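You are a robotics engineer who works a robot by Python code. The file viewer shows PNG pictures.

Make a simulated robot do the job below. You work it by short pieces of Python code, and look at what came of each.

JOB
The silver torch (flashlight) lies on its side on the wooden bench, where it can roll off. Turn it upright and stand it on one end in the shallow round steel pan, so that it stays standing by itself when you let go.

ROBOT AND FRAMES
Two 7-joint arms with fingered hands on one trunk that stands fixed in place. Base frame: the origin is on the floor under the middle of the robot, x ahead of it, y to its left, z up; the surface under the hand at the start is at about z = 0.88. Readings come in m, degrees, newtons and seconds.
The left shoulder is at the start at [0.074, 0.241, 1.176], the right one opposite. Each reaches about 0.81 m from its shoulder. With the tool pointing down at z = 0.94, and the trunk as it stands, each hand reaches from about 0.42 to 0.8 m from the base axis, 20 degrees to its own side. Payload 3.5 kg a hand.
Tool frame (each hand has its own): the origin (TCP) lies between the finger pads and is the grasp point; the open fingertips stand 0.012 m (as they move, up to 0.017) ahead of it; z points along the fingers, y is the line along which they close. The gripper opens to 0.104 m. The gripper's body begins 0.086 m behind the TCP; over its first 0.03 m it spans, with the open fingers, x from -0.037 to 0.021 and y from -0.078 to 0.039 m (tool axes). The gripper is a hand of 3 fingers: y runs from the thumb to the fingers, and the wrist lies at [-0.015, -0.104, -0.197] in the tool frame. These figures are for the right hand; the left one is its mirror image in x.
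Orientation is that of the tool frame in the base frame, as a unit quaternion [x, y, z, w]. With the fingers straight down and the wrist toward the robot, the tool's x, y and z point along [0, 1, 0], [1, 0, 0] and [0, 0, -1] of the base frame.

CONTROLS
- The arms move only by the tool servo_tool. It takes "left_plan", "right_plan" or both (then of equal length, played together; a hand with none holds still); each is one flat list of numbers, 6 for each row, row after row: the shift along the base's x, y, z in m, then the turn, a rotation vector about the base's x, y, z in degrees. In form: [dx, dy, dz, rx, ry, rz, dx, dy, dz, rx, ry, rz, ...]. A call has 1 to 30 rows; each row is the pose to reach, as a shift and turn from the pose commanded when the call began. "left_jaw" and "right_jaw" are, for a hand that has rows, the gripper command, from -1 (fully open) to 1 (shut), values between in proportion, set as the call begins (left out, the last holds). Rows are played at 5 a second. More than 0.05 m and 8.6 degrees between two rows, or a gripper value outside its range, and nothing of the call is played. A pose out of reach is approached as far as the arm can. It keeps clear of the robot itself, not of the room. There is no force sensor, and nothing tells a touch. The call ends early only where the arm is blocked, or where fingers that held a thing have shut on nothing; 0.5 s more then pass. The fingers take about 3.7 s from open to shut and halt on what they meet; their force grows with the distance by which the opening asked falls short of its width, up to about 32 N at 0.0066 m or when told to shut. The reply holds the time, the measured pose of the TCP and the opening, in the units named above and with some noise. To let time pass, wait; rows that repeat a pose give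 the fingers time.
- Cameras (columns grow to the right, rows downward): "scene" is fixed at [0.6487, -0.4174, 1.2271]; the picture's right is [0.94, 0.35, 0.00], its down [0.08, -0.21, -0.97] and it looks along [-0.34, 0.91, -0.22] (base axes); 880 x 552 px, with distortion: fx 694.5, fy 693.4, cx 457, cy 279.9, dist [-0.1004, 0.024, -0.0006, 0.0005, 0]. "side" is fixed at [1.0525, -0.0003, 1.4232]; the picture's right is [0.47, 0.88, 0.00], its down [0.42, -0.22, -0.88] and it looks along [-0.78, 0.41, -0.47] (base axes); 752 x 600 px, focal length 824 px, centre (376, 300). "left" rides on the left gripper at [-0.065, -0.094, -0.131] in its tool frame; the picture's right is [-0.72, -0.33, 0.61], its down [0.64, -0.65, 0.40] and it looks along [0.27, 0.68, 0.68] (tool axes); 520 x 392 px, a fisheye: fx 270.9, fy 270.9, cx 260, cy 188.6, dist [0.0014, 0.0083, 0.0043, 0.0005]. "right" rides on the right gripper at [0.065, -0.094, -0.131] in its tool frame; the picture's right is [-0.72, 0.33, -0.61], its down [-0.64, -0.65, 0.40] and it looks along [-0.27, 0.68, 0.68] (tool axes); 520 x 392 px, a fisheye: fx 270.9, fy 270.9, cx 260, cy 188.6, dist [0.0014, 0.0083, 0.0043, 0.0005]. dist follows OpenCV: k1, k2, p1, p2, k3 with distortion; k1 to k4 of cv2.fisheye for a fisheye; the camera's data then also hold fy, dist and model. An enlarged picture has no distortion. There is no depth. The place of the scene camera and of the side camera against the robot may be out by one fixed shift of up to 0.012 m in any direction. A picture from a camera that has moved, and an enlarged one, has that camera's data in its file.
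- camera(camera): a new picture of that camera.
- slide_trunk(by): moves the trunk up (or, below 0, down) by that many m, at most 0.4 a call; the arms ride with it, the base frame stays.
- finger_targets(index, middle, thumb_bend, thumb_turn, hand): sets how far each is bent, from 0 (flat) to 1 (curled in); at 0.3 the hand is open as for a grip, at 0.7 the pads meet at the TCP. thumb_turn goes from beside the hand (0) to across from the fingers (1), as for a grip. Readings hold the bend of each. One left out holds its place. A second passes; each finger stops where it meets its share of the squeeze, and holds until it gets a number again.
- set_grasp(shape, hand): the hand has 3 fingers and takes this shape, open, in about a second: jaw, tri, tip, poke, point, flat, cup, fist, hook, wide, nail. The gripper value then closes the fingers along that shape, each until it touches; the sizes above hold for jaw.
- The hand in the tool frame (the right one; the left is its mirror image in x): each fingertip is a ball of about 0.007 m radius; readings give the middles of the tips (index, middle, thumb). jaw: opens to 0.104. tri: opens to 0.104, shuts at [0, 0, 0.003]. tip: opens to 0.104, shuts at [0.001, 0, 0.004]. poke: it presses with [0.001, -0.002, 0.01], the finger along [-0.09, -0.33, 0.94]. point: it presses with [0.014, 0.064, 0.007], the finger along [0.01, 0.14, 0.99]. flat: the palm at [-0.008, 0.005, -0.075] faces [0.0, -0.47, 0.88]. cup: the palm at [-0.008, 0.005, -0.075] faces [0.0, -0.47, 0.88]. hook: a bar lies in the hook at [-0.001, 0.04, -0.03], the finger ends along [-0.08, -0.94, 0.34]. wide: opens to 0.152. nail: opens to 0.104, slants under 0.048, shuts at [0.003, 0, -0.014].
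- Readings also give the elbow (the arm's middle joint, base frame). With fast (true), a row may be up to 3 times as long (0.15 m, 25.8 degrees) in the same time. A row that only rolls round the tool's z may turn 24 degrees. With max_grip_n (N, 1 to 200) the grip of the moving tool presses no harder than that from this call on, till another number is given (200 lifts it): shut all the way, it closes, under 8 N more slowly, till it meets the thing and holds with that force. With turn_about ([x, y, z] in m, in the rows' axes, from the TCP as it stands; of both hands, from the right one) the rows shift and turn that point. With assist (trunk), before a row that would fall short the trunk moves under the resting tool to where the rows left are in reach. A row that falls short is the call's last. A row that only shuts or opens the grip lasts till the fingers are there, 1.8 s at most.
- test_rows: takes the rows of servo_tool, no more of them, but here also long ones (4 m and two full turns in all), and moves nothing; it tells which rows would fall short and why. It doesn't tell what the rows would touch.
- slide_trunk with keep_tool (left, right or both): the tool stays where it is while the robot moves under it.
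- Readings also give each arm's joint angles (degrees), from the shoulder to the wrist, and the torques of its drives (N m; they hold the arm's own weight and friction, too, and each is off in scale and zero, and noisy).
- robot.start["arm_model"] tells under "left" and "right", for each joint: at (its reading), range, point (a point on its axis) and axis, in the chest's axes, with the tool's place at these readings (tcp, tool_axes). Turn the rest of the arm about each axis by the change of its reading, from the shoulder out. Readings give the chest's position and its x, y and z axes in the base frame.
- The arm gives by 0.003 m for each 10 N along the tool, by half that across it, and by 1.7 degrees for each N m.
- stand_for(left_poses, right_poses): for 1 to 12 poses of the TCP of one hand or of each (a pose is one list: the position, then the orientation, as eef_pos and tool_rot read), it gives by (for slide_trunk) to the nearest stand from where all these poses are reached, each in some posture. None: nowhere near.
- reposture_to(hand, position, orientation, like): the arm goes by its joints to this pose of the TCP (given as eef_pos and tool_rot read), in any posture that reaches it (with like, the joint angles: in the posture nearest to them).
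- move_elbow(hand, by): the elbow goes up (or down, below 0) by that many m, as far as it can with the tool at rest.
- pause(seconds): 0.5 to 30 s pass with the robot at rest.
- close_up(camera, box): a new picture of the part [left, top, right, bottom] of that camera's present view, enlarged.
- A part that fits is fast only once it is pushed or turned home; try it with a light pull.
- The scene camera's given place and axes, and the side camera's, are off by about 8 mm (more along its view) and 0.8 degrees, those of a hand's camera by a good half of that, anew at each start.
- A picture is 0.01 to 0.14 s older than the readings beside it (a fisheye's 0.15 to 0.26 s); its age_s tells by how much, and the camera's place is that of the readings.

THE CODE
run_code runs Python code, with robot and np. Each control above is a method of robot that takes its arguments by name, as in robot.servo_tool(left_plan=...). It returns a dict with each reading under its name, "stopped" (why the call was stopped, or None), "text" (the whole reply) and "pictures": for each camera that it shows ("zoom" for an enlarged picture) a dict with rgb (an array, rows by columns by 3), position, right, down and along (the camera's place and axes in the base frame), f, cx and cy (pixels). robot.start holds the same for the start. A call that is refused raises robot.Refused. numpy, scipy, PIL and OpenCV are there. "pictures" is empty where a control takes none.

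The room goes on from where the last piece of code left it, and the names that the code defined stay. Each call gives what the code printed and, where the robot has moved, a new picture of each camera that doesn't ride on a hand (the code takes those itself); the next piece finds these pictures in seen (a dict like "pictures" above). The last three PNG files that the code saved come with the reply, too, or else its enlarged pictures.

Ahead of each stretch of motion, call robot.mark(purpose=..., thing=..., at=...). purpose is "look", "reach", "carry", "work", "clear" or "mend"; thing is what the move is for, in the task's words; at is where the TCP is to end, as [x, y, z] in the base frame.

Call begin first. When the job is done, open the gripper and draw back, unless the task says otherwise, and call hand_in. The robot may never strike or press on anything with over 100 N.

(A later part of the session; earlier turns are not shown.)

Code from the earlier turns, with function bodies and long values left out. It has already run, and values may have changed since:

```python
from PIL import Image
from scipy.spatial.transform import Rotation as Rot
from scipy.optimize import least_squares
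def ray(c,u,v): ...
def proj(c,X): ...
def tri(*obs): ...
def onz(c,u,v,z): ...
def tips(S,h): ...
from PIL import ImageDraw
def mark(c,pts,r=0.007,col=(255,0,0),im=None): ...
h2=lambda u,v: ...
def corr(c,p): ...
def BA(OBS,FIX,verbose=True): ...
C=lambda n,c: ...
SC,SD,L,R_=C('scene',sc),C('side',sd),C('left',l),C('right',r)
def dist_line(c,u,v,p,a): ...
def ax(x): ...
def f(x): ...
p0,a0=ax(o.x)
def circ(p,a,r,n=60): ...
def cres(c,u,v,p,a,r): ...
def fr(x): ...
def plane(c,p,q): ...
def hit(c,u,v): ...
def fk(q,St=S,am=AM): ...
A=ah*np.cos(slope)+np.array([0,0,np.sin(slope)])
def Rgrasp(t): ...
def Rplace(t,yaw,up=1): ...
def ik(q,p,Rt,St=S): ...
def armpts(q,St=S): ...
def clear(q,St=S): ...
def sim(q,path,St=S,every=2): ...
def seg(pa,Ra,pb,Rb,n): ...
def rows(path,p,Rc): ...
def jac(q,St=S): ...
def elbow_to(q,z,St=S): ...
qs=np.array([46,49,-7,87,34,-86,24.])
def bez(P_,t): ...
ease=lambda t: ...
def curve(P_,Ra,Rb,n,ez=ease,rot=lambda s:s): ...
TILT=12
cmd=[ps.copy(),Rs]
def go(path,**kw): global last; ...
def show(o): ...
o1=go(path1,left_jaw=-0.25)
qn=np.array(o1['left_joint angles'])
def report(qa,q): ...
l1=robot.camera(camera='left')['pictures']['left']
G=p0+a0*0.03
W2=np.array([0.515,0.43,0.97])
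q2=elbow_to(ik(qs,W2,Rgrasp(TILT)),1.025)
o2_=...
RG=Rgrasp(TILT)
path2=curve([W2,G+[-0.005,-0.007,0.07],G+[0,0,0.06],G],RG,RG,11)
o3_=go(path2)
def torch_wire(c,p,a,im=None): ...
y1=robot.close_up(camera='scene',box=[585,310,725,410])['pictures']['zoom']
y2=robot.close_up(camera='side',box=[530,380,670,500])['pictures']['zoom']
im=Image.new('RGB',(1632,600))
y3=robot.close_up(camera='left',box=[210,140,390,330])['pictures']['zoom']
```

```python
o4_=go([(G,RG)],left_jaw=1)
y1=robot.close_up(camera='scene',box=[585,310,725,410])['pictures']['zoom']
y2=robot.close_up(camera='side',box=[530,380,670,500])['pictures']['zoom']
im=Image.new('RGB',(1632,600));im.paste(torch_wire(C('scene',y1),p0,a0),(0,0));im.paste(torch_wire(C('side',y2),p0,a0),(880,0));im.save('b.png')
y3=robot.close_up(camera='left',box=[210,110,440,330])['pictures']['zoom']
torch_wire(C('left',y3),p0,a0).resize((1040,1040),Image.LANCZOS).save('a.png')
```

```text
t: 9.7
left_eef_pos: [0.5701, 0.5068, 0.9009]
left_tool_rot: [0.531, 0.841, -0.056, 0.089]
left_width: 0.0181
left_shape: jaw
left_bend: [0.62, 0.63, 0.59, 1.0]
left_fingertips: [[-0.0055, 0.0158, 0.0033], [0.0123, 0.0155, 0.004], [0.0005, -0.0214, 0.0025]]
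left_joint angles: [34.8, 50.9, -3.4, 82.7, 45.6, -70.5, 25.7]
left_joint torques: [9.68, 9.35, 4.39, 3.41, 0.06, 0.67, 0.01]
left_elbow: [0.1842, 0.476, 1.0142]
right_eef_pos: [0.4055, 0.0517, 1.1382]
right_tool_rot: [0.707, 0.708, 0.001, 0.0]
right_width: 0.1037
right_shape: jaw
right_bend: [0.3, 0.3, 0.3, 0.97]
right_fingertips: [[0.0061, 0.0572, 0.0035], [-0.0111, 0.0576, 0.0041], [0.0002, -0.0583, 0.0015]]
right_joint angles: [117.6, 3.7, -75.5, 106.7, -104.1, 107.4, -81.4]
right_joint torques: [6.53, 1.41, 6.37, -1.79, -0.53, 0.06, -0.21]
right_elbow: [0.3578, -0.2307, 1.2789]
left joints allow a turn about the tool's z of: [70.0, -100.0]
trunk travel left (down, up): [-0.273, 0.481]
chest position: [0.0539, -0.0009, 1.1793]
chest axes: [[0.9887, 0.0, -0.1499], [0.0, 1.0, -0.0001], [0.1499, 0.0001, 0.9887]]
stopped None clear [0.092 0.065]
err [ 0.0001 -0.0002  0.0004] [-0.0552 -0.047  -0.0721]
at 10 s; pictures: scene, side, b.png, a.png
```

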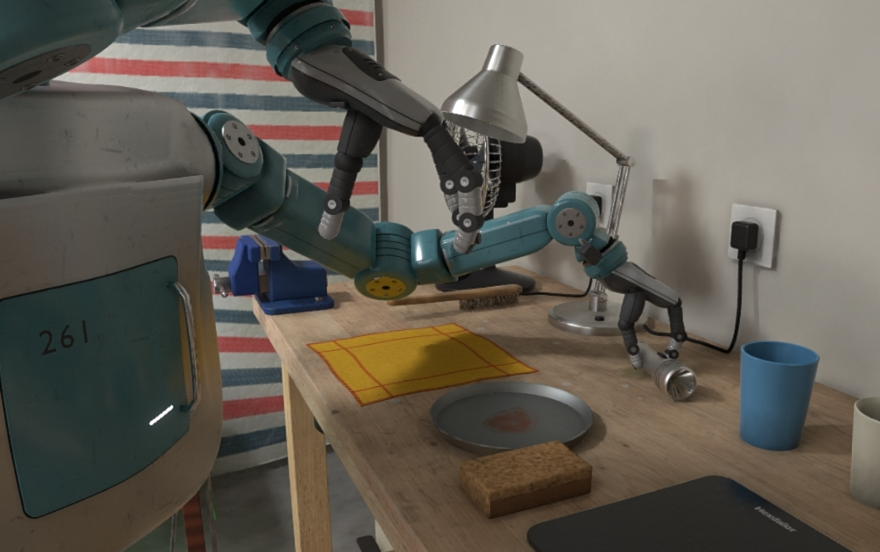

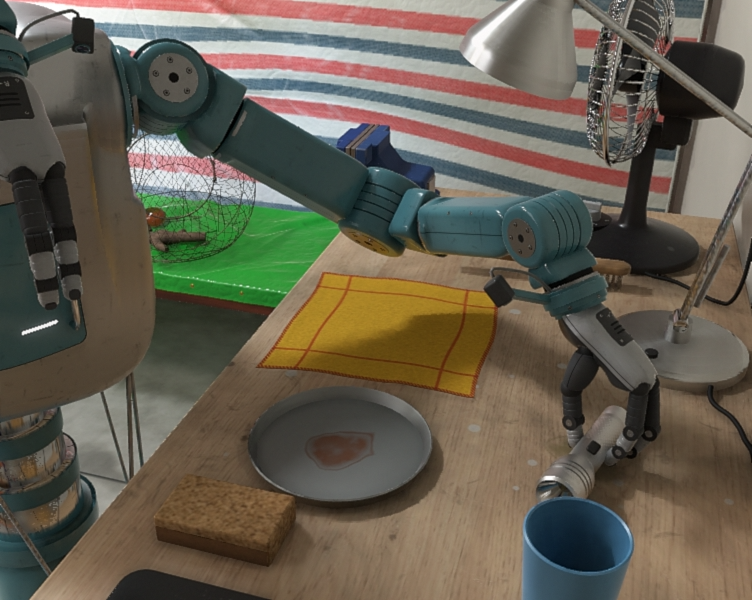

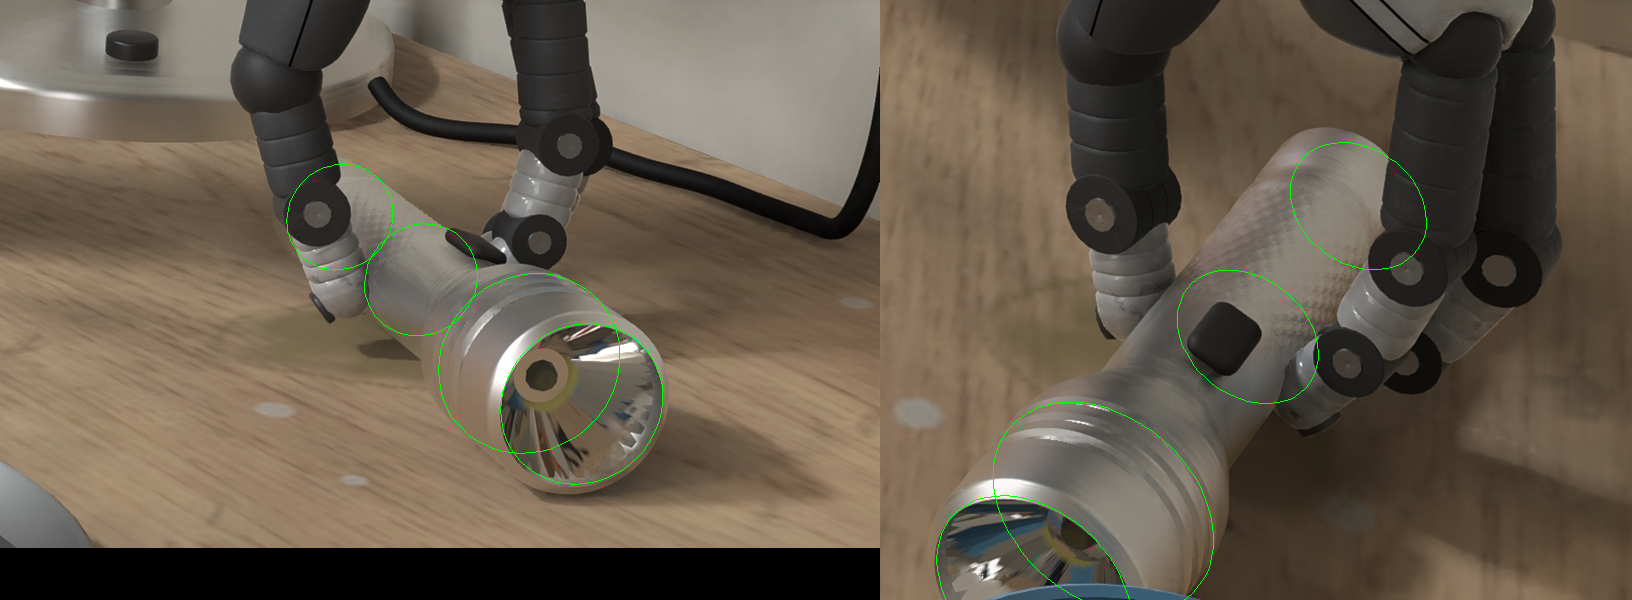

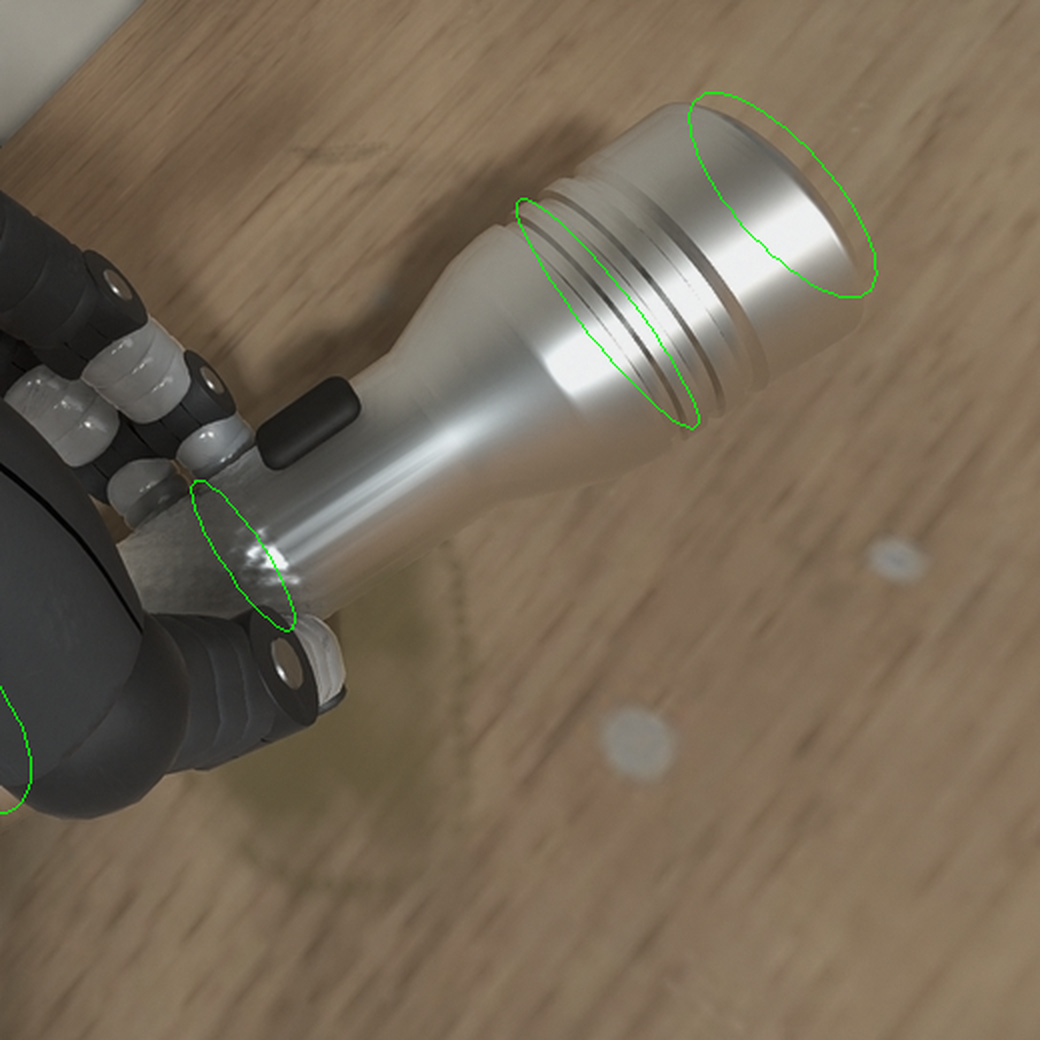

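```python
a_tool=RG.inv().apply(A);head_tool=RG.inv().apply(p0+a0*-0.0703-G)
def upright(a_t,yaw):
    Ag=RG.apply(a_t);v=np.cross(Ag,[0,0,1]);R1=Rot.from_rotvec(v/np.linalg.norm(v)*np.arccos(Ag[2]))*RG
    z=R1.apply([0,0,1]);return Rot.from_euler('z',yaw-np.degrees(np.arctan2(z[1],z[0])),degrees=True)*R1
PAN=np.array([0.4315,0.2884,0.8843])
L1=G+[-0.008,-0.012,0.04]
lift=curve([G,G+[0,0,0.025],L1],RG,RG,5)
qn=np.array(o4_['left_joint angles']);qL=sim(qn,lift)
for yaw in (5,-5,-15):
    RP=upright(a_tool,yaw);PLp=PAN-RP.apply(head_tool)
    carry=curve([L1,L1+[-0.025,-0.04,0.05],PLp+[0.03,0.05,0.06],PLp+[0,0,0.025]],RG,RP,28)
    print(yaw,PLp,np.degrees((RP*RG.inv()).magnitude()));sim(qL,carry+[(PLp,RP)],every=4)
    print(' head z',np.round([(p+R__.apply(head_tool))[2] for p,R__ in carry[::3]],3))
    print(' cam z',np.round([(p+R__.apply([-0.065,-0.094,-0.131]))[2] for p,R__ in carry[::3]],3))
robot.mark(purpose='carry',thing='silver torch',at=[float(v) for v in PLp])
o5_=go(lift)
y4=robot.close_up(camera='left',box=[210,110,440,330])['pictures']['zoom']
Image.fromarray(np.concatenate([y3['rgb'],y4['rgb']],1)).resize((1560,780),Image.LANCZOS).save('a.png')
```

```text
0 [0.57  0.507 0.906] [ 35.  51.  -3.  83.  46. -71.  26.] elb [0.185 0.473 1.019] wr [0.452 0.512 1.095] [0.087 0.071]
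2 [0.567 0.502 0.929] [ 37.  52.  -3.  86.  46. -75.  28.] elb [0.186 0.478 1.026] wr [0.448 0.507 1.119] [0.07  0.094]
4 [0.562 0.495 0.94 ] [ 36.  53.  -2.  89.  47. -77.  29.] elb [0.184 0.48  1.028] wr [0.444 0.5   1.13 ] [0.062 0.102]
5 [0.4292 0.2882 0.9844] 134.0005513033309
0 [0.562 0.495 0.941] [ 36.  53.  -2.  89.  47. -77.  29.] elb [0.183 0.48  1.028] wr [0.443 0.499 1.131] [0.062 0.102]
4 [0.555 0.483 0.953] [ 30.  56.  -1.  98.  45. -73.  27.] elb [0.163 0.488 1.028] wr [0.422 0.479 1.133] [0.06  0.102]
8 [0.536 0.454 0.976] [ 16.  60.   5. 114.  41. -64.  21.] elb [0.122 0.502 1.032] wr [0.376 0.44  1.133] [0.071 0.106]
12 [0.506 0.408 1.002] [ -3.  61.  16. 130.  32. -52.  10.] elb [0.073 0.507 1.034] wr [0.317 0.4   1.121] [0.104 0.108]
16 [0.473 0.357 1.018] [-21.  59.  25. 141.  25. -37.  -8.] elb [0.025 0.504 1.037] wr [0.265 0.375 1.099] [0.144 0.111]
20 [0.446 0.316 1.02 ] [-36.  60.  29. 145.  18. -19. -24.] elb [-0.006  0.508  1.06 ] wr [0.237 0.37  1.076] [0.17  0.128]
24 [0.432 0.293 1.013] [-45.  63.  31. 144.  12.  -7. -33.] elb [-0.012  0.515  1.082] wr [0.229 0.373 1.059] [0.18  0.111]
28 [0.429 0.288 0.984] [-43.  62.  23. 140.   7.  -2. -37.] elb [-0.014  0.51   1.071] wr [0.228 0.375 1.029] [0.2   0.081]
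 head z [0.944 0.946 0.949 0.949 0.945 0.938 0.93  0.92  0.912 0.909]
 cam z [1.082 1.08  1.073 1.059 1.038 1.015 0.994 0.978 0.968 0.965]
-5 [0.4292 0.2886 0.9844] 140.23208970443383
0 [0.562 0.495 0.941] [ 36.  53.  -2.  89.  47. -77.  29.] elb [0.183 0.48  1.028] wr [0.443 0.499 1.131] [0.062 0.102]
4 [0.555 0.483 0.953] [ 29.  56.   0.  98.  46. -72.  26.] elb [0.16  0.489 1.027] wr [0.42  0.481 1.132] [0.06  0.101]
8 [0.536 0.454 0.976] [ 13.  59.   8. 114.  43. -61.  18.] elb [0.115 0.501 1.029] wr [0.371 0.448 1.128] [0.069 0.103]
12 [0.506 0.408 1.002] [ -7.  59.  21. 129.  39. -45.   2.] elb [0.06  0.503 1.027] wr [0.312 0.417 1.113] [0.098 0.101]
16 [0.473 0.357 1.018] [-28.  59.  31. 137.  39. -24. -21.] elb [0.01  0.507 1.048] wr [0.266 0.402 1.092] [0.131 0.122]
20 [0.446 0.316 1.02 ] [-51.  67.  41. 139.  38.  -2. -39.] elb [-0.004  0.524  1.105] wr [0.246 0.402 1.071] [0.149 0.126]
24 [0.432 0.294 1.013] [-67.  72.  49. 137.  29.  10. -45.] elb [0.009 0.533 1.139] wr [0.245 0.408 1.058] [0.144 0.11 ]
28 [0.429 0.289 0.984] [-62.  74.  39. 133.  29.  15. -54.] elb [0.018 0.534 1.133] wr [0.246 0.409 1.029] [0.156 0.081]
 head z [0.944 0.947 0.95  0.951 0.947 0.94  0.93  0.92  0.912 0.909]
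 cam z [1.082 1.079 1.071 1.055 1.033 1.009 0.989 0.975 0.967 0.965]
-15 [0.4293 0.289  0.9844] 146.6530273445127
0 [0.562 0.495 0.941] [ 36.  53.  -2.  89.  47. -77.  29.] elb [0.183 0.48  1.028] wr [0.443 0.5   1.13 ] [0.062 0.102]
4 [0.555 0.483 0.953] [ 28.  56.   1.  98.  47. -71.  25.] elb [0.158 0.489 1.026] wr [0.417 0.483 1.13 ] [0.059 0.1  ]
8 [0.536 0.454 0.976] [ 11.  59.  11. 113.  46. -57.  15.] elb [0.108 0.5   1.025] wr [0.367 0.457 1.123] [0.067 0.099]
12 [0.506 0.409 1.002] [-10.  58.  25. 126.  48. -38.  -7.] elb [0.049 0.501 1.025] wr [0.309 0.435 1.105] [0.094 0.1  ]
16 [0.473 0.358 1.018] [-40.  65.  38. 132.  63. -10. -40.] elb [0.007 0.521 1.087] wr [0.271 0.429 1.084] [0.123 0.138]
20 [0.446 0.317 1.02 ] [-86.  75.  69. 132.  41.  17. -37.] elb [0.023 0.538 1.17 ] wr [0.261 0.433 1.066] [0.115 0.125]
24 [0.432 0.294 1.013] [-94.  78.  74. 129.  23.  26. -36.] elb [0.036 0.54  1.176] wr [0.267 0.438 1.056] [0.11 0.11]
28 [0.429 0.289 0.984] [-94.  81.  68. 126.  24.  29. -45.] elb [0.051 0.542 1.17 ] wr [0.27  0.44  1.029] [0.115 0.081]
 head z [0.944 0.948 0.951 0.952 0.949 0.941 0.931 0.92  0.913 0.909]
 cam z [1.082 1.079 1.07  1.052 1.028 1.003 0.984 0.972 0.967 0.965]
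t: 11.1
left_eef_pos: [0.5619, 0.495, 0.9417]
left_tool_rot: [0.531, 0.841, -0.056, 0.088]
left_width: 0.0181
left_shape: jaw
left_bend: [0.62, 0.63, 0.59, 1.0]
left_fingertips: [[-0.0061, 0.0157, 0.0032], [0.0098, 0.0167, 0.0038], [0.0008, -0.0211, 0.0033]]
left_joint angles: [36.5, 53.1, -2.5, 88.9, 46.5, -77.1, 29.4]
left_joint torques: [10.74, 9.79, 4.61, 3.39, 0.09, 0.75, 0.02]
left_elbow: [0.1864, 0.4817, 1.027]
right_eef_pos: [0.4056, 0.0518, 1.1381]
right_tool_rot: [0.707, 0.708, 0.001, 0.0]
right_width: 0.1037
right_shape: jaw
right_bend: [0.3, 0.3, 0.3, 0.97]
right_fingertips: [[0.0061, 0.0572, 0.0035], [-0.0111, 0.0576, 0.0041], [0.0002, -0.0583, 0.0015]]
right_joint angles: [117.6, 3.7, -75.5, 106.7, -104.1, 107.4, -81.4]
right_joint torques: [6.45, 1.53, 6.29, -1.74, -0.51, 0.08, -0.16]
right_elbow: [0.3578, -0.2307, 1.2789]
left joints allow a turn about the tool's z of: [80.0, -110.0]
trunk travel left (down, up): [-0.273, 0.481]
chest position: [0.054, -0.0009, 1.1793]
chest axes: [[0.9887, 0.0, -0.15], [0.0, 1.0, -0.0001], [0.15, 0.0001, 0.9887]]
stopped None clear [0.061 0.103]
err [-0.0001 -0.      0.0012] [ 0.0056  0.0494 -0.0785]
at 11 s; pictures: scene, side, a.png
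```

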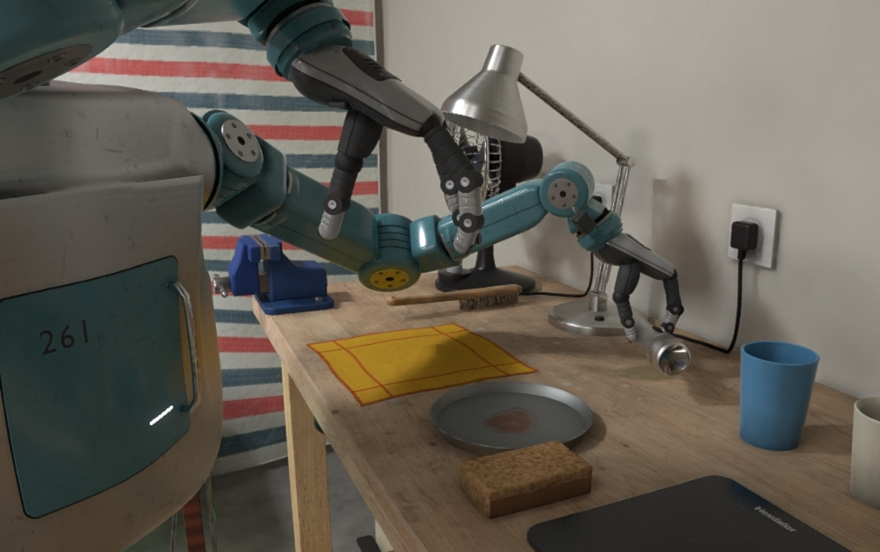

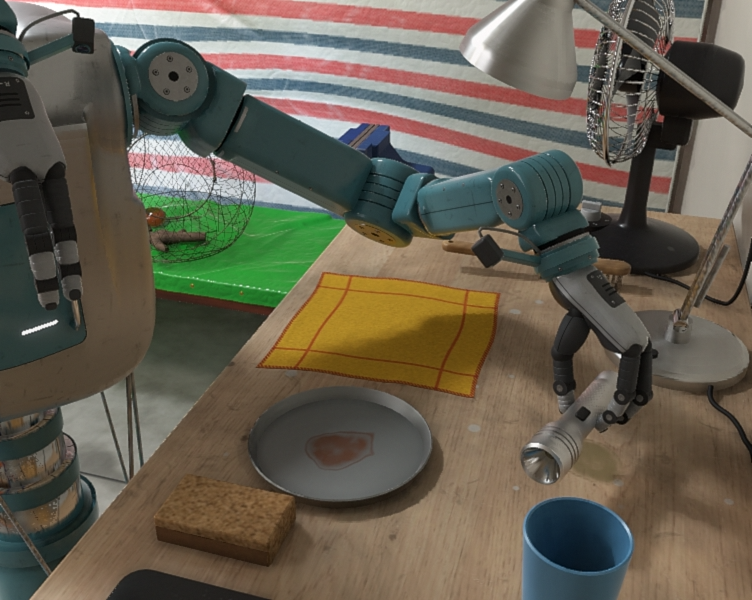

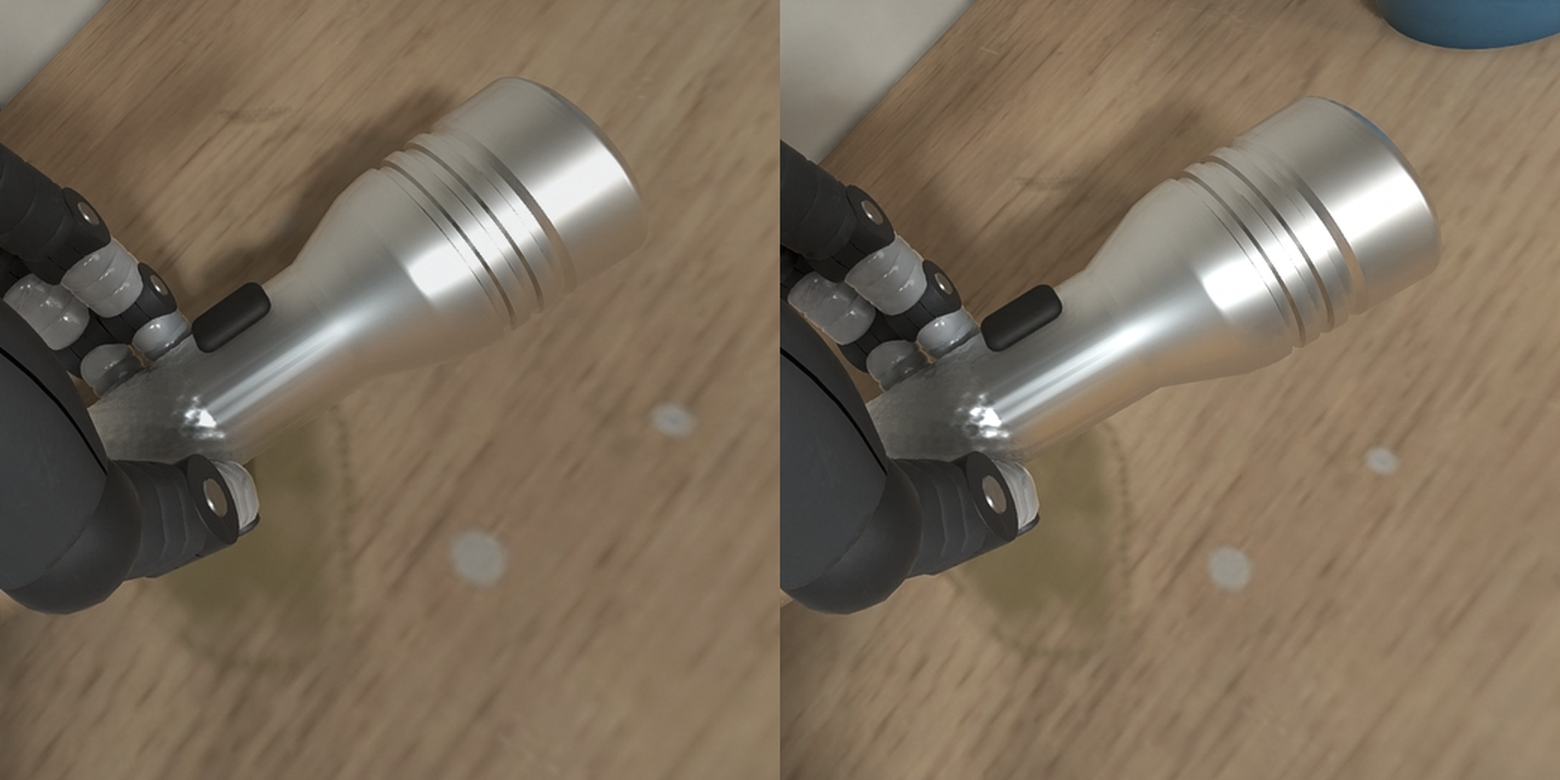

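```python
y1=robot.close_up(camera='scene',box=[590,295,720,390])['pictures']['zoom']
y2=robot.close_up(camera='side',box=[505,360,665,495])['pictures']['zoom']
Image.fromarray(y1['rgb']).save('a.png');Image.fromarray(y2['rgb']).save('b.png')
Image.fromarray(y4['rgb']).resize((1040,1040),Image.LANCZOS).save('c.png')
```

```text
at 11 s; pictures: a.png, b.png, c.png
```

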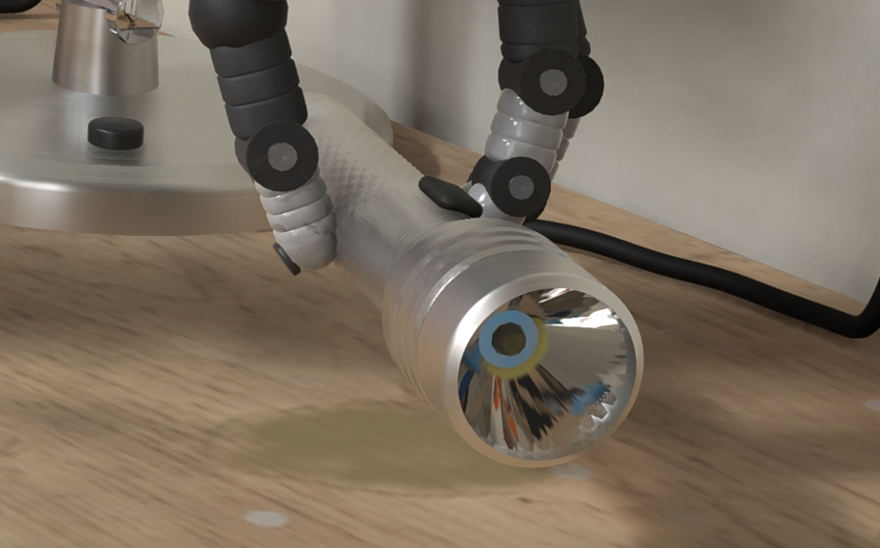

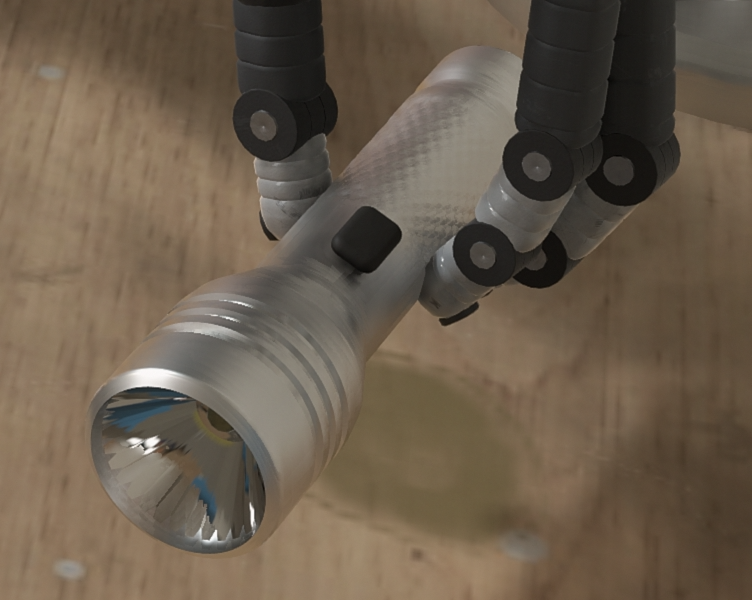

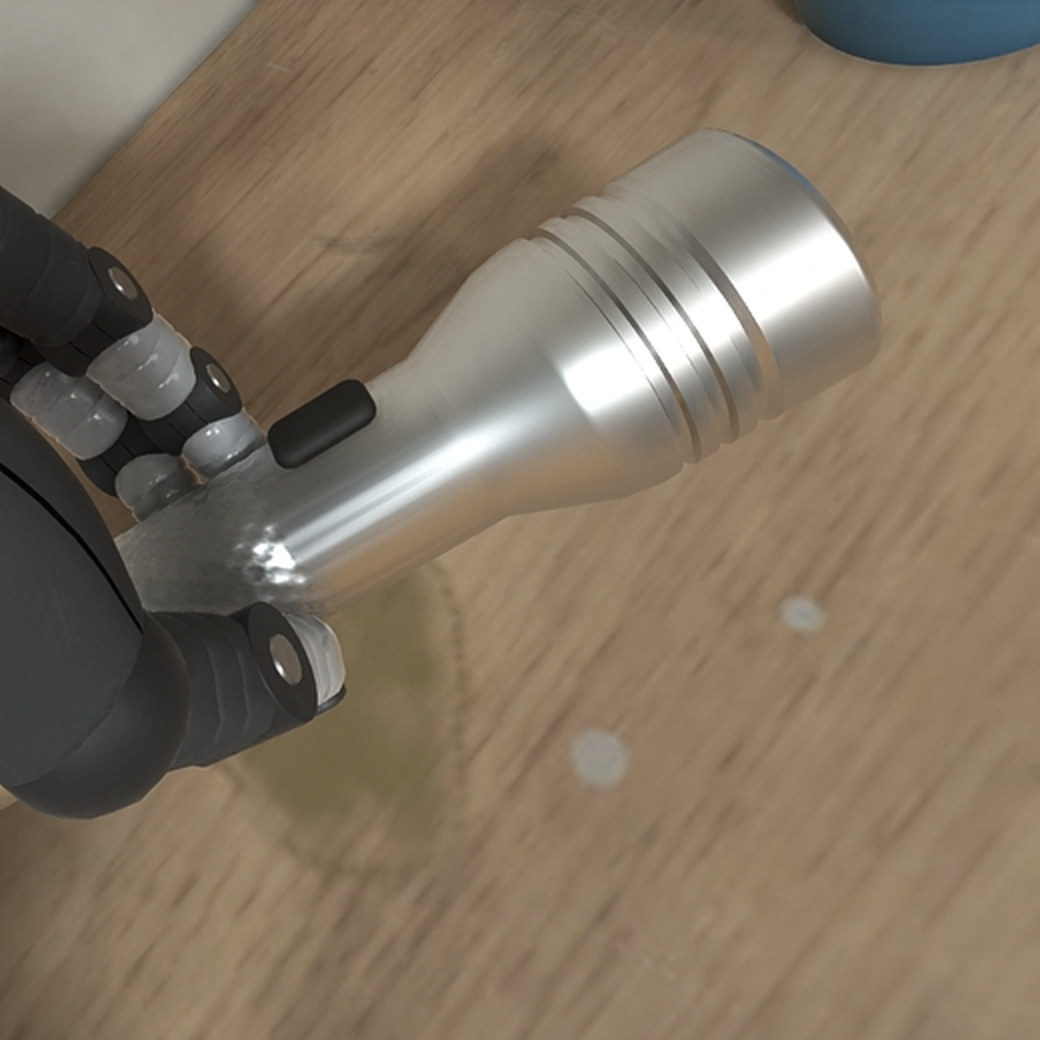

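```python
Y1,Y2,Y4=C('scene',y1),C('side',y2),C('left',y4)
body=[(Y1,410,165),(Y1,365,290),(Y2,385,127),(Y2,345,174),(Y2,395,329)]
front=[(Y1,458,382),(Y1,550,288),(Y1,635,368),(Y1,542,459),(Y2,101,437),(Y2,155,388),(Y2,266,495),(Y2,212,546)]
tail=[(Y1,315,92),(Y2,470,46),(Y2,505,51)]
def ff(x):
    h=x[:3];a=np.array([x[3],1,x[4]]);a/=np.linalg.norm(a)
    return [dist_line(*o,h,a)-0.0147 for o in body]+[cres(*q,h,a,0.019) for q in front]+[cres(*q,h+a*0.1603,a,0.0147) for q in tail]
h0=tri((Y1,546,374),(Y2,183,467))[0]
o=least_squares(ff,np.r_[h0,-0.48,0],diff_step=1e-4,x_scale=[.001]*3+[.01]*2);print(h0,o.x,o.fun)
hh=o.x[:3];aa=np.array([o.x[3],1,o.x[4]]);aa/=np.linalg.norm(aa)
Rn=Rot.from_quat(o5_['left_tool_rot']);a_tool=Rn.inv().apply(aa);head_tool=Rn.inv().apply(hh-o5_['left_eef_pos']);print(aa,a_tool,head_tool)
qL=np.array(o5_['left_joint angles'])
SPOT=np.array([0.436,0.286,0.8843])
for yaw in (4,0,-4):
    RP=upright(a_tool,yaw);PLp=SPOT-RP.apply(head_tool)
    carry=curve([L1,L1+[-0.02,-0.045,0.05],PLp+[0.04,0.045,0.055],PLp+[0,0,0.022]],RG,RP,28)
    print(yaw,PLp,np.degrees((RP*RG.inv()).magnitude()));qq=sim(qL,carry+[(PLp,RP)],every=4)
    zz=RP.apply([0,0,1]);print('retreat');sim(qq,seg(PLp,RP,PLp-zz*0.035+[0,0,0.0],RP,2)+seg(PLp-zz*0.035,RP,PLp-zz*0.035+[0,0,0.1],RP,2),every=1)
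    print(' head z',np.round([(p+R__.apply(head_tool))[2] for p,R__ in carry[::3]],3))
    print(robot.test_rows(left_plan=rows(carry+[(PLp,RP)],*cmd))['text'])
```

```text
[0.6021 0.4056 0.9382] [ 0.6024  0.405   0.9385 -0.4674  0.0122] [-0.0003 -0.0005  0.0002 -0.0001 -0.0001  0.0002  0.      0.0002  0.0004  0.0009  0.0004  0.0006  0.001   0.0002  0.      0.0005]
[-0.4234  0.9059  0.011 ] [ 0.9759  0.0071 -0.2183] [-0.0958 -0.0021  0.0236]
4 [0.434  0.2844 0.983 ] 132.54238434802159
0 [0.562 0.495 0.941] [ 36.  53.  -2.  89.  46. -77.  29.] elb [0.183 0.48  1.028] wr [0.443 0.499 1.131] [0.062 0.102]
4 [0.556 0.482 0.953] [ 31.  55.  -1.  97.  46. -73.  26.] elb [0.165 0.487 1.028] wr [0.424 0.479 1.134] [0.061 0.102]
8 [0.54  0.451 0.975] [ 18.  59.   4. 113.  42. -64.  20.] elb [0.128 0.5   1.031] wr [0.382 0.441 1.133] [0.071 0.105]
12 [0.513 0.403 0.999] [  1.  62.  13. 128.  35. -53.   9.] elb [0.083 0.508 1.036] wr [0.327 0.401 1.123] [0.101 0.11 ]
16 [0.482 0.351 1.014] [-17.  61.  21. 139.  29. -38.  -8.] elb [0.04  0.509 1.042] wr [0.278 0.376 1.104] [0.137 0.116]
20 [0.455 0.31  1.015] [-33.  63.  27. 143.  24. -21. -25.] elb [0.011 0.515 1.067] wr [0.249 0.37  1.082] [0.16  0.128]
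24 [0.438 0.289 1.008] [-45.  67.  32. 143.  20.  -9. -36.] elb [0.004 0.523 1.094] wr [0.239 0.374 1.066] [0.167 0.112]
28 [0.434 0.284 0.983] [-43.  66.  25. 140.  16.  -4. -39.] elb [0.003 0.52  1.087] wr [0.238 0.375 1.04 ] [0.184 0.085]
retreat
0 [0.417 0.283 0.987] [-50.  64.  30. 143.  16.  -4. -40.] elb [-0.015  0.517  1.093] wr [0.221 0.374 1.044] [0.188 0.089]
1 [0.4   0.282 0.991] [-57.  62.  35. 146.  15.  -3. -41.] elb [-0.033  0.513  1.101] wr [0.204 0.373 1.048] [0.194 0.093]
2 [0.4   0.282 1.041] [-69.  64.  56. 151.  24.  -6. -37.] elb [-0.031  0.521  1.136] wr [0.204 0.373 1.098] [0.159 0.143]
3 [0.4   0.282 1.091] [-83.  64.  82. 154.  38.  -7. -37.] elb [-0.031  0.524  1.175] wr [0.204 0.373 1.148] [0.131 0.193]
 head z [0.938 0.94  0.942 0.943 0.94  0.934 0.925 0.916 0.909 0.906]
every row is in reach
left fingertips at the last pose, as now bent (base frame): [[0.438, 0.269, 0.976], [0.441, 0.269, 0.992], [0.436, 0.306, 0.983]]
0 [0.4339 0.2846 0.983 ] 135.12035021808856
0 [0.562 0.495 0.941] [ 36.  53.  -2.  89.  47. -77.  29.] elb [0.183 0.48  1.028] wr [0.443 0.499 1.131] [0.062 0.102]
4 [0.556 0.482 0.953] [ 30.  55.  -0.  97.  46. -73.  26.] elb [0.164 0.488 1.027] wr [0.423 0.48  1.133] [0.06  0.101]
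8 [0.54  0.451 0.975] [ 17.  59.   5. 112.  43. -63.  19.] elb [0.125 0.5   1.03 ] wr [0.38  0.444 1.132] [0.07  0.104]
12 [0.513 0.403 0.999] [ -1.  61.  15. 128.  38. -50.   6.] elb [0.078 0.507 1.033] wr [0.325 0.408 1.12 ] [0.099 0.107]
16 [0.482 0.351 1.014] [-19.  61.  24. 138.  34. -33. -13.] elb [0.034 0.509 1.044] wr [0.279 0.387 1.101] [0.132 0.118]
20 [0.454 0.311 1.015] [-38.  65.  32. 141.  33. -15. -32.] elb [0.009 0.52  1.081] wr [0.253 0.383 1.081] [0.153 0.128]
24 [0.438 0.289 1.008] [-53.  70.  39. 140.  29.  -2. -42.] elb [0.01  0.53  1.116] wr [0.245 0.387 1.066] [0.153 0.112]
28 [0.434 0.285 0.983] [-50.  70.  31. 138.  26.   2. -47.] elb [0.012 0.529 1.11 ] wr [0.244 0.389 1.04 ] [0.167 0.085]
retreat
0 [0.417 0.285 0.987] [-58.  68.  37. 140.  25.   3. -47.] elb [-0.005  0.526  1.118] wr [0.227 0.389 1.044] [0.172 0.089]
1 [0.4   0.285 0.991] [-65.  66.  43. 143.  24.   4. -47.] elb [-0.023  0.522  1.127] wr [0.21  0.389 1.048] [0.177 0.093]
2 [0.4   0.285 1.041] [-81.  66.  67. 148.  27.   3. -39.] elb [-0.025  0.526  1.164] wr [0.21  0.389 1.098] [0.144 0.143]
3 [0.4   0.285 1.091] [-97.  64.  93. 150.  30.   3. -29.] elb [-0.028  0.523  1.206] wr [0.21  0.389 1.148] [0.116 0.193]
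 head z [0.938 0.94  0.943 0.944 0.94  0.934 0.925 0.916 0.909 0.906]
every row is in reach
left fingertips at the last pose, as now bent (base frame): [[0.437, 0.268, 0.976], [0.44, 0.269, 0.992], [0.437, 0.306, 0.983]]
-4 [0.4338 0.2847 0.983 ] 137.73171927073537
0 [0.562 0.495 0.941] [ 36.  53.  -2.  89.  47. -77.  29.] elb [0.183 0.48  1.028] wr [0.443 0.499 1.131] [0.062 0.102]
4 [0.556 0.482 0.953] [ 30.  55.  -0.  98.  46. -72.  26.] elb [0.163 0.488 1.027] wr [0.422 0.481 1.132] [0.06  0.101]
8 [0.54  0.451 0.975] [ 16.  59.   6. 112.  44. -62.  18.] elb [0.122 0.5   1.029] wr [0.378 0.447 1.13 ] [0.07  0.103]
12 [0.513 0.403 0.999] [ -3.  60.  17. 127.  40. -47.   3.] elb [0.073 0.506 1.031] wr [0.323 0.415 1.117] [0.096 0.105]
16 [0.482 0.351 1.014] [-22.  62.  27. 136.  41. -28. -19.] elb [0.028 0.511 1.049] wr [0.279 0.397 1.098] [0.127 0.123]
20 [0.454 0.311 1.015] [-45.  68.  37. 139.  42.  -8. -40.] elb [0.011 0.526 1.102] wr [0.257 0.395 1.079] [0.143 0.127]
24 [0.438 0.289 1.008] [-69.  75.  52. 138.  37.   6. -48.] elb [0.021 0.536 1.146] wr [0.252 0.4   1.066] [0.134 0.112]
28 [0.434 0.285 0.983] [-66.  76.  44. 135.  37.  10. -56.] elb [0.029 0.537 1.142] wr [0.252 0.402 1.04 ] [0.143 0.085]
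retreat
0 [0.417 0.286 0.987] [-73.  73.  50. 137.  33.  11. -53.] elb [0.011 0.535 1.148] wr [0.235 0.403 1.044] [0.15  0.089]
1 [0.4   0.287 0.991] [-79.  70.  55. 140.  30.  12. -51.] elb [-0.007  0.531  1.156] wr [0.218 0.405 1.048] [0.157 0.093]
2 [0.4   0.287 1.041] [-92.  67.  77. 144.  25.  10. -36.] elb [-0.017  0.528  1.187] wr [0.218 0.405 1.098] [0.128 0.143]
3 [0.4   0.287 1.091] [-104.   64.   98.  147.   22.   11.  -21.] elb [-0.025  0.522  1.222] wr [0.218 0.405 1.148] [0.102 0.193]
 head z [0.938 0.94  0.943 0.944 0.941 0.934 0.926 0.916 0.909 0.906]
every row is in reach
left fingertips at the last pose, as now bent (base frame): [[0.435, 0.269, 0.976], [0.439, 0.268, 0.992], [0.438, 0.305, 0.983]]
at 11 s; pictures: scene, side
```

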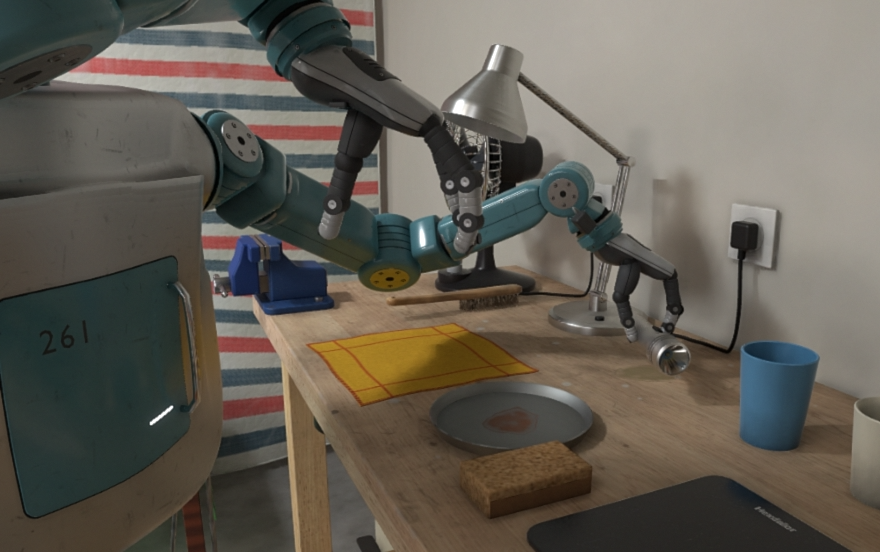

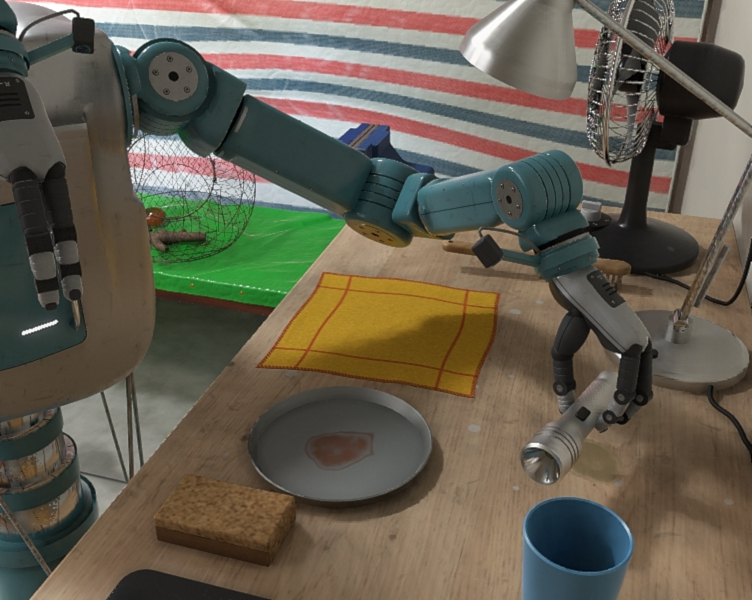

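```python
SPOT=np.array([0.450,0.288,0.8843])
RP=upright(a_tool,2);PLp=SPOT-RP.apply(head_tool)
carry=curve([L1,L1+[-0.02,-0.045,0.045],PLp+[0.035,0.045,0.05],PLp+[0,0,0.02]],RG,RP,28)
qq=sim(qL,carry+[(PLp,RP)],every=4)
ret=curve([PLp,PLp+[-0.05,0,0.005],PLp+[-0.06,0.02,0.01],PLp+[-0.075,0.09,0.04]],RP,RP,8)
print('retreat');sim(qq,ret,every=1)
print(' head z',np.round([(p+R__.apply(head_tool))[2] for p,R__ in carry[::3]],3))
low=[circ(p+R__.apply(head_tool),R__.apply(a_tool),0.022) for p,R__ in carry]
print([(round(float(c[:,2].min()),3),round(float(np.linalg.norm(c[c[:,2].argmin(),:2]-PAN[:2])),3)) for c in low[::2]])
print(robot.test_rows(left_plan=rows(carry[1::2]+[(PLp,RP)]+ret,*cmd))['text'])
print(max(np.degrees((b[1]*a[1].inv()).magnitude()) for a,b in zip(carry,carry[1:])))
```

```text
0 [0.562 0.495 0.941] [ 36.  53.  -2.  89.  47. -77.  29.] elb [0.183 0.48  1.028] wr [0.443 0.499 1.131] [0.062 0.102]
4 [0.556 0.482 0.952] [ 30.  55.  -1.  97.  46. -73.  26.] elb [0.164 0.487 1.027] wr [0.424 0.48  1.132] [0.061 0.101]
8 [0.541 0.451 0.973] [ 18.  59.   4. 112.  42. -63.  19.] elb [0.127 0.499 1.029] wr [0.382 0.443 1.13 ] [0.073 0.104]
12 [0.517 0.404 0.995] [  1.  61.  13. 127.  36. -50.   8.] elb [0.083 0.507 1.034] wr [0.33  0.405 1.118] [0.102 0.108]
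16 [0.49  0.353 1.01 ] [-16.  62.  20. 137.  30. -34. -10.] elb [0.043 0.511 1.045] wr [0.286 0.383 1.098] [0.135 0.119]
20 [0.466 0.312 1.012] [-32.  66.  26. 140.  26. -17. -26.] elb [0.021 0.52  1.075] wr [0.263 0.378 1.078] [0.153 0.125]
24 [0.451 0.291 1.006] [-44.  70.  31. 139.  22.  -6. -36.] elb [0.02  0.529 1.103] wr [0.256 0.382 1.064] [0.155 0.11 ]
28 [0.448 0.286 0.983] [-41.  70.  24. 137.  18.  -1. -39.] elb [0.021 0.527 1.096] wr [0.255 0.384 1.04 ] [0.169 0.085]
retreat
0 [0.442 0.287 0.984] [-44.  69.  26. 138.  18.  -1. -39.] elb [0.014 0.526 1.098] wr [0.249 0.384 1.041] [0.171 0.086]
1 [0.427 0.288 0.985] [-51.  68.  32. 140.  18.   0. -40.] elb [-0.001  0.524  1.104] wr [0.234 0.386 1.043] [0.175 0.088]
2 [0.411 0.293 0.989] [-60.  65.  39. 141.  17.   2. -40.] elb [-0.019  0.521  1.116] wr [0.218 0.391 1.046] [0.177 0.091]
3 [0.397 0.305 0.994] [-70.  63.  48. 142.  17.   7. -39.] elb [-0.037  0.519  1.134] wr [0.204 0.403 1.051] [0.174 0.096]
4 [0.387 0.324 1.001] [-80.  61.  57. 141.  16.  12. -36.] elb [-0.051  0.515  1.156] wr [0.194 0.422 1.058] [0.165 0.104]
5 [0.38  0.347 1.011] [-87.  58.  66. 139.  15.  18. -32.] elb [-0.062  0.51   1.178] wr [0.187 0.445 1.068] [0.152 0.113]
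6 [0.375 0.368 1.019] [-92.  56.  71. 136.  14.  23. -29.] elb [-0.069  0.506  1.193] wr [0.182 0.466 1.076] [0.14  0.122]
7 [0.373 0.376 1.023] [-93.  56.  73. 135.  14.  26. -27.] elb [-0.072  0.504  1.198] wr [0.18  0.474 1.08 ] [0.135 0.125]
 head z [0.937 0.939 0.941 0.94  0.936 0.93  0.922 0.913 0.907 0.904]
[(0.916, 0.205), (0.916, 0.198), (0.918, 0.184), (0.919, 0.164), (0.92, 0.141), (0.919, 0.118), (0.918, 0.094), (0.917, 0.074), (0.915, 0.057), (0.912, 0.046), (0.91, 0.039), (0.908, 0.036), (0.906, 0.036), (0.904, 0.036)]
every row is in reach
left fingertips at the last pose, as now bent (base frame): [[0.376, 0.361, 1.016], [0.38, 0.361, 1.032], [0.375, 0.398, 1.023]]
7.157111829279288
at 11 s; pictures: scene, side
```

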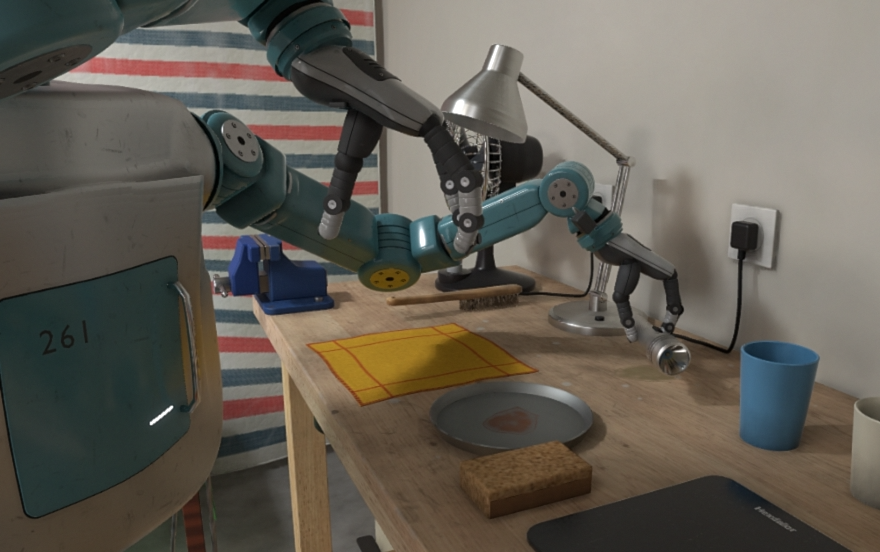

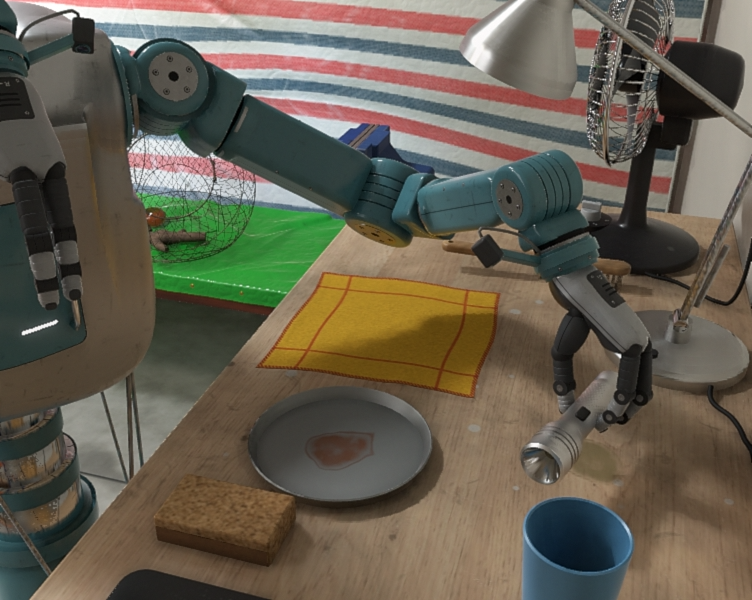

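```python
robot.mark(purpose='carry',thing='silver torch',at=[float(v) for v in PLp])
o6_=go(carry)
def box(c,X,w,h):
    u,v=proj(c,X)[0];return [int(u-w),int(v-h),int(u+w),int(v+h)]
mid=SPOT+[0,0,0.09]
y1=robot.close_up(camera='scene',box=box(SC,mid,90,95))['pictures']['zoom']
y2=robot.close_up(camera='side',box=box(SD,mid,90,100))['pictures']['zoom']
y5=robot.close_up(camera='left',box=[210,110,440,330])['pictures']['zoom']
Image.fromarray(y1['rgb']).resize((1760,1096),Image.LANCZOS).save('a.png');Image.fromarray(y2['rgb']).resize((1504,1200),Image.LANCZOS).save('b.png')
Image.fromarray(np.concatenate([y4['rgb'],y5['rgb']],1)).resize((1560,780),Image.LANCZOS).save('c.png')
```

```text
t: 17.2
left_eef_pos: [0.4481, 0.2872, 1.004]
left_tool_rot: [0.781, 0.017, 0.625, -0.01]
left_width: 0.0175
left_shape: jaw
left_bend: [0.64, 0.63, 0.58, 1.0]
left_fingertips: [[-0.0063, 0.0149, 0.0042], [0.0109, 0.0157, 0.0041], [0.0033, -0.0209, 0.0026]]
left_joint angles: [-46.4, 71.7, 31.9, 138.8, 20.4, -3.0, -37.5]
left_joint torques: [3.31, 5.62, 4.83, 2.23, -0.12, 0.85, -0.02]
left_elbow: [0.0232, 0.5337, 1.11]
right_eef_pos: [0.4055, 0.0517, 1.1382]
right_tool_rot: [0.707, 0.708, 0.001, 0.0]
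right_width: 0.1037
right_shape: jaw
right_bend: [0.3, 0.3, 0.3, 0.97]
right_fingertips: [[0.0061, 0.0572, 0.0035], [-0.0111, 0.0576, 0.0041], [0.0002, -0.0583, 0.0015]]
right_joint angles: [117.6, 3.7, -75.5, 106.7, -104.1, 107.4, -81.4]
right_joint torques: [6.53, 1.49, 6.45, -1.63, -0.5, 0.03, -0.15]
right_elbow: [0.3578, -0.2307, 1.2789]
left joints allow a turn about the tool's z of: [10.0, -100.0]
trunk travel left (down, up): [-0.273, 0.481]
chest position: [0.0539, -0.0009, 1.1793]
chest axes: [[0.9887, 0.0, -0.1499], [0.0, 1.0, -0.0001], [0.1499, 0.0001, 0.9887]]
stopped None clear [0.153 0.106]
err [0.0002 0.0007 0.001 ] [0.0841 0.0654 0.1442]
at 17 s; pictures: scene, side, a.png, b.png, c.png
```

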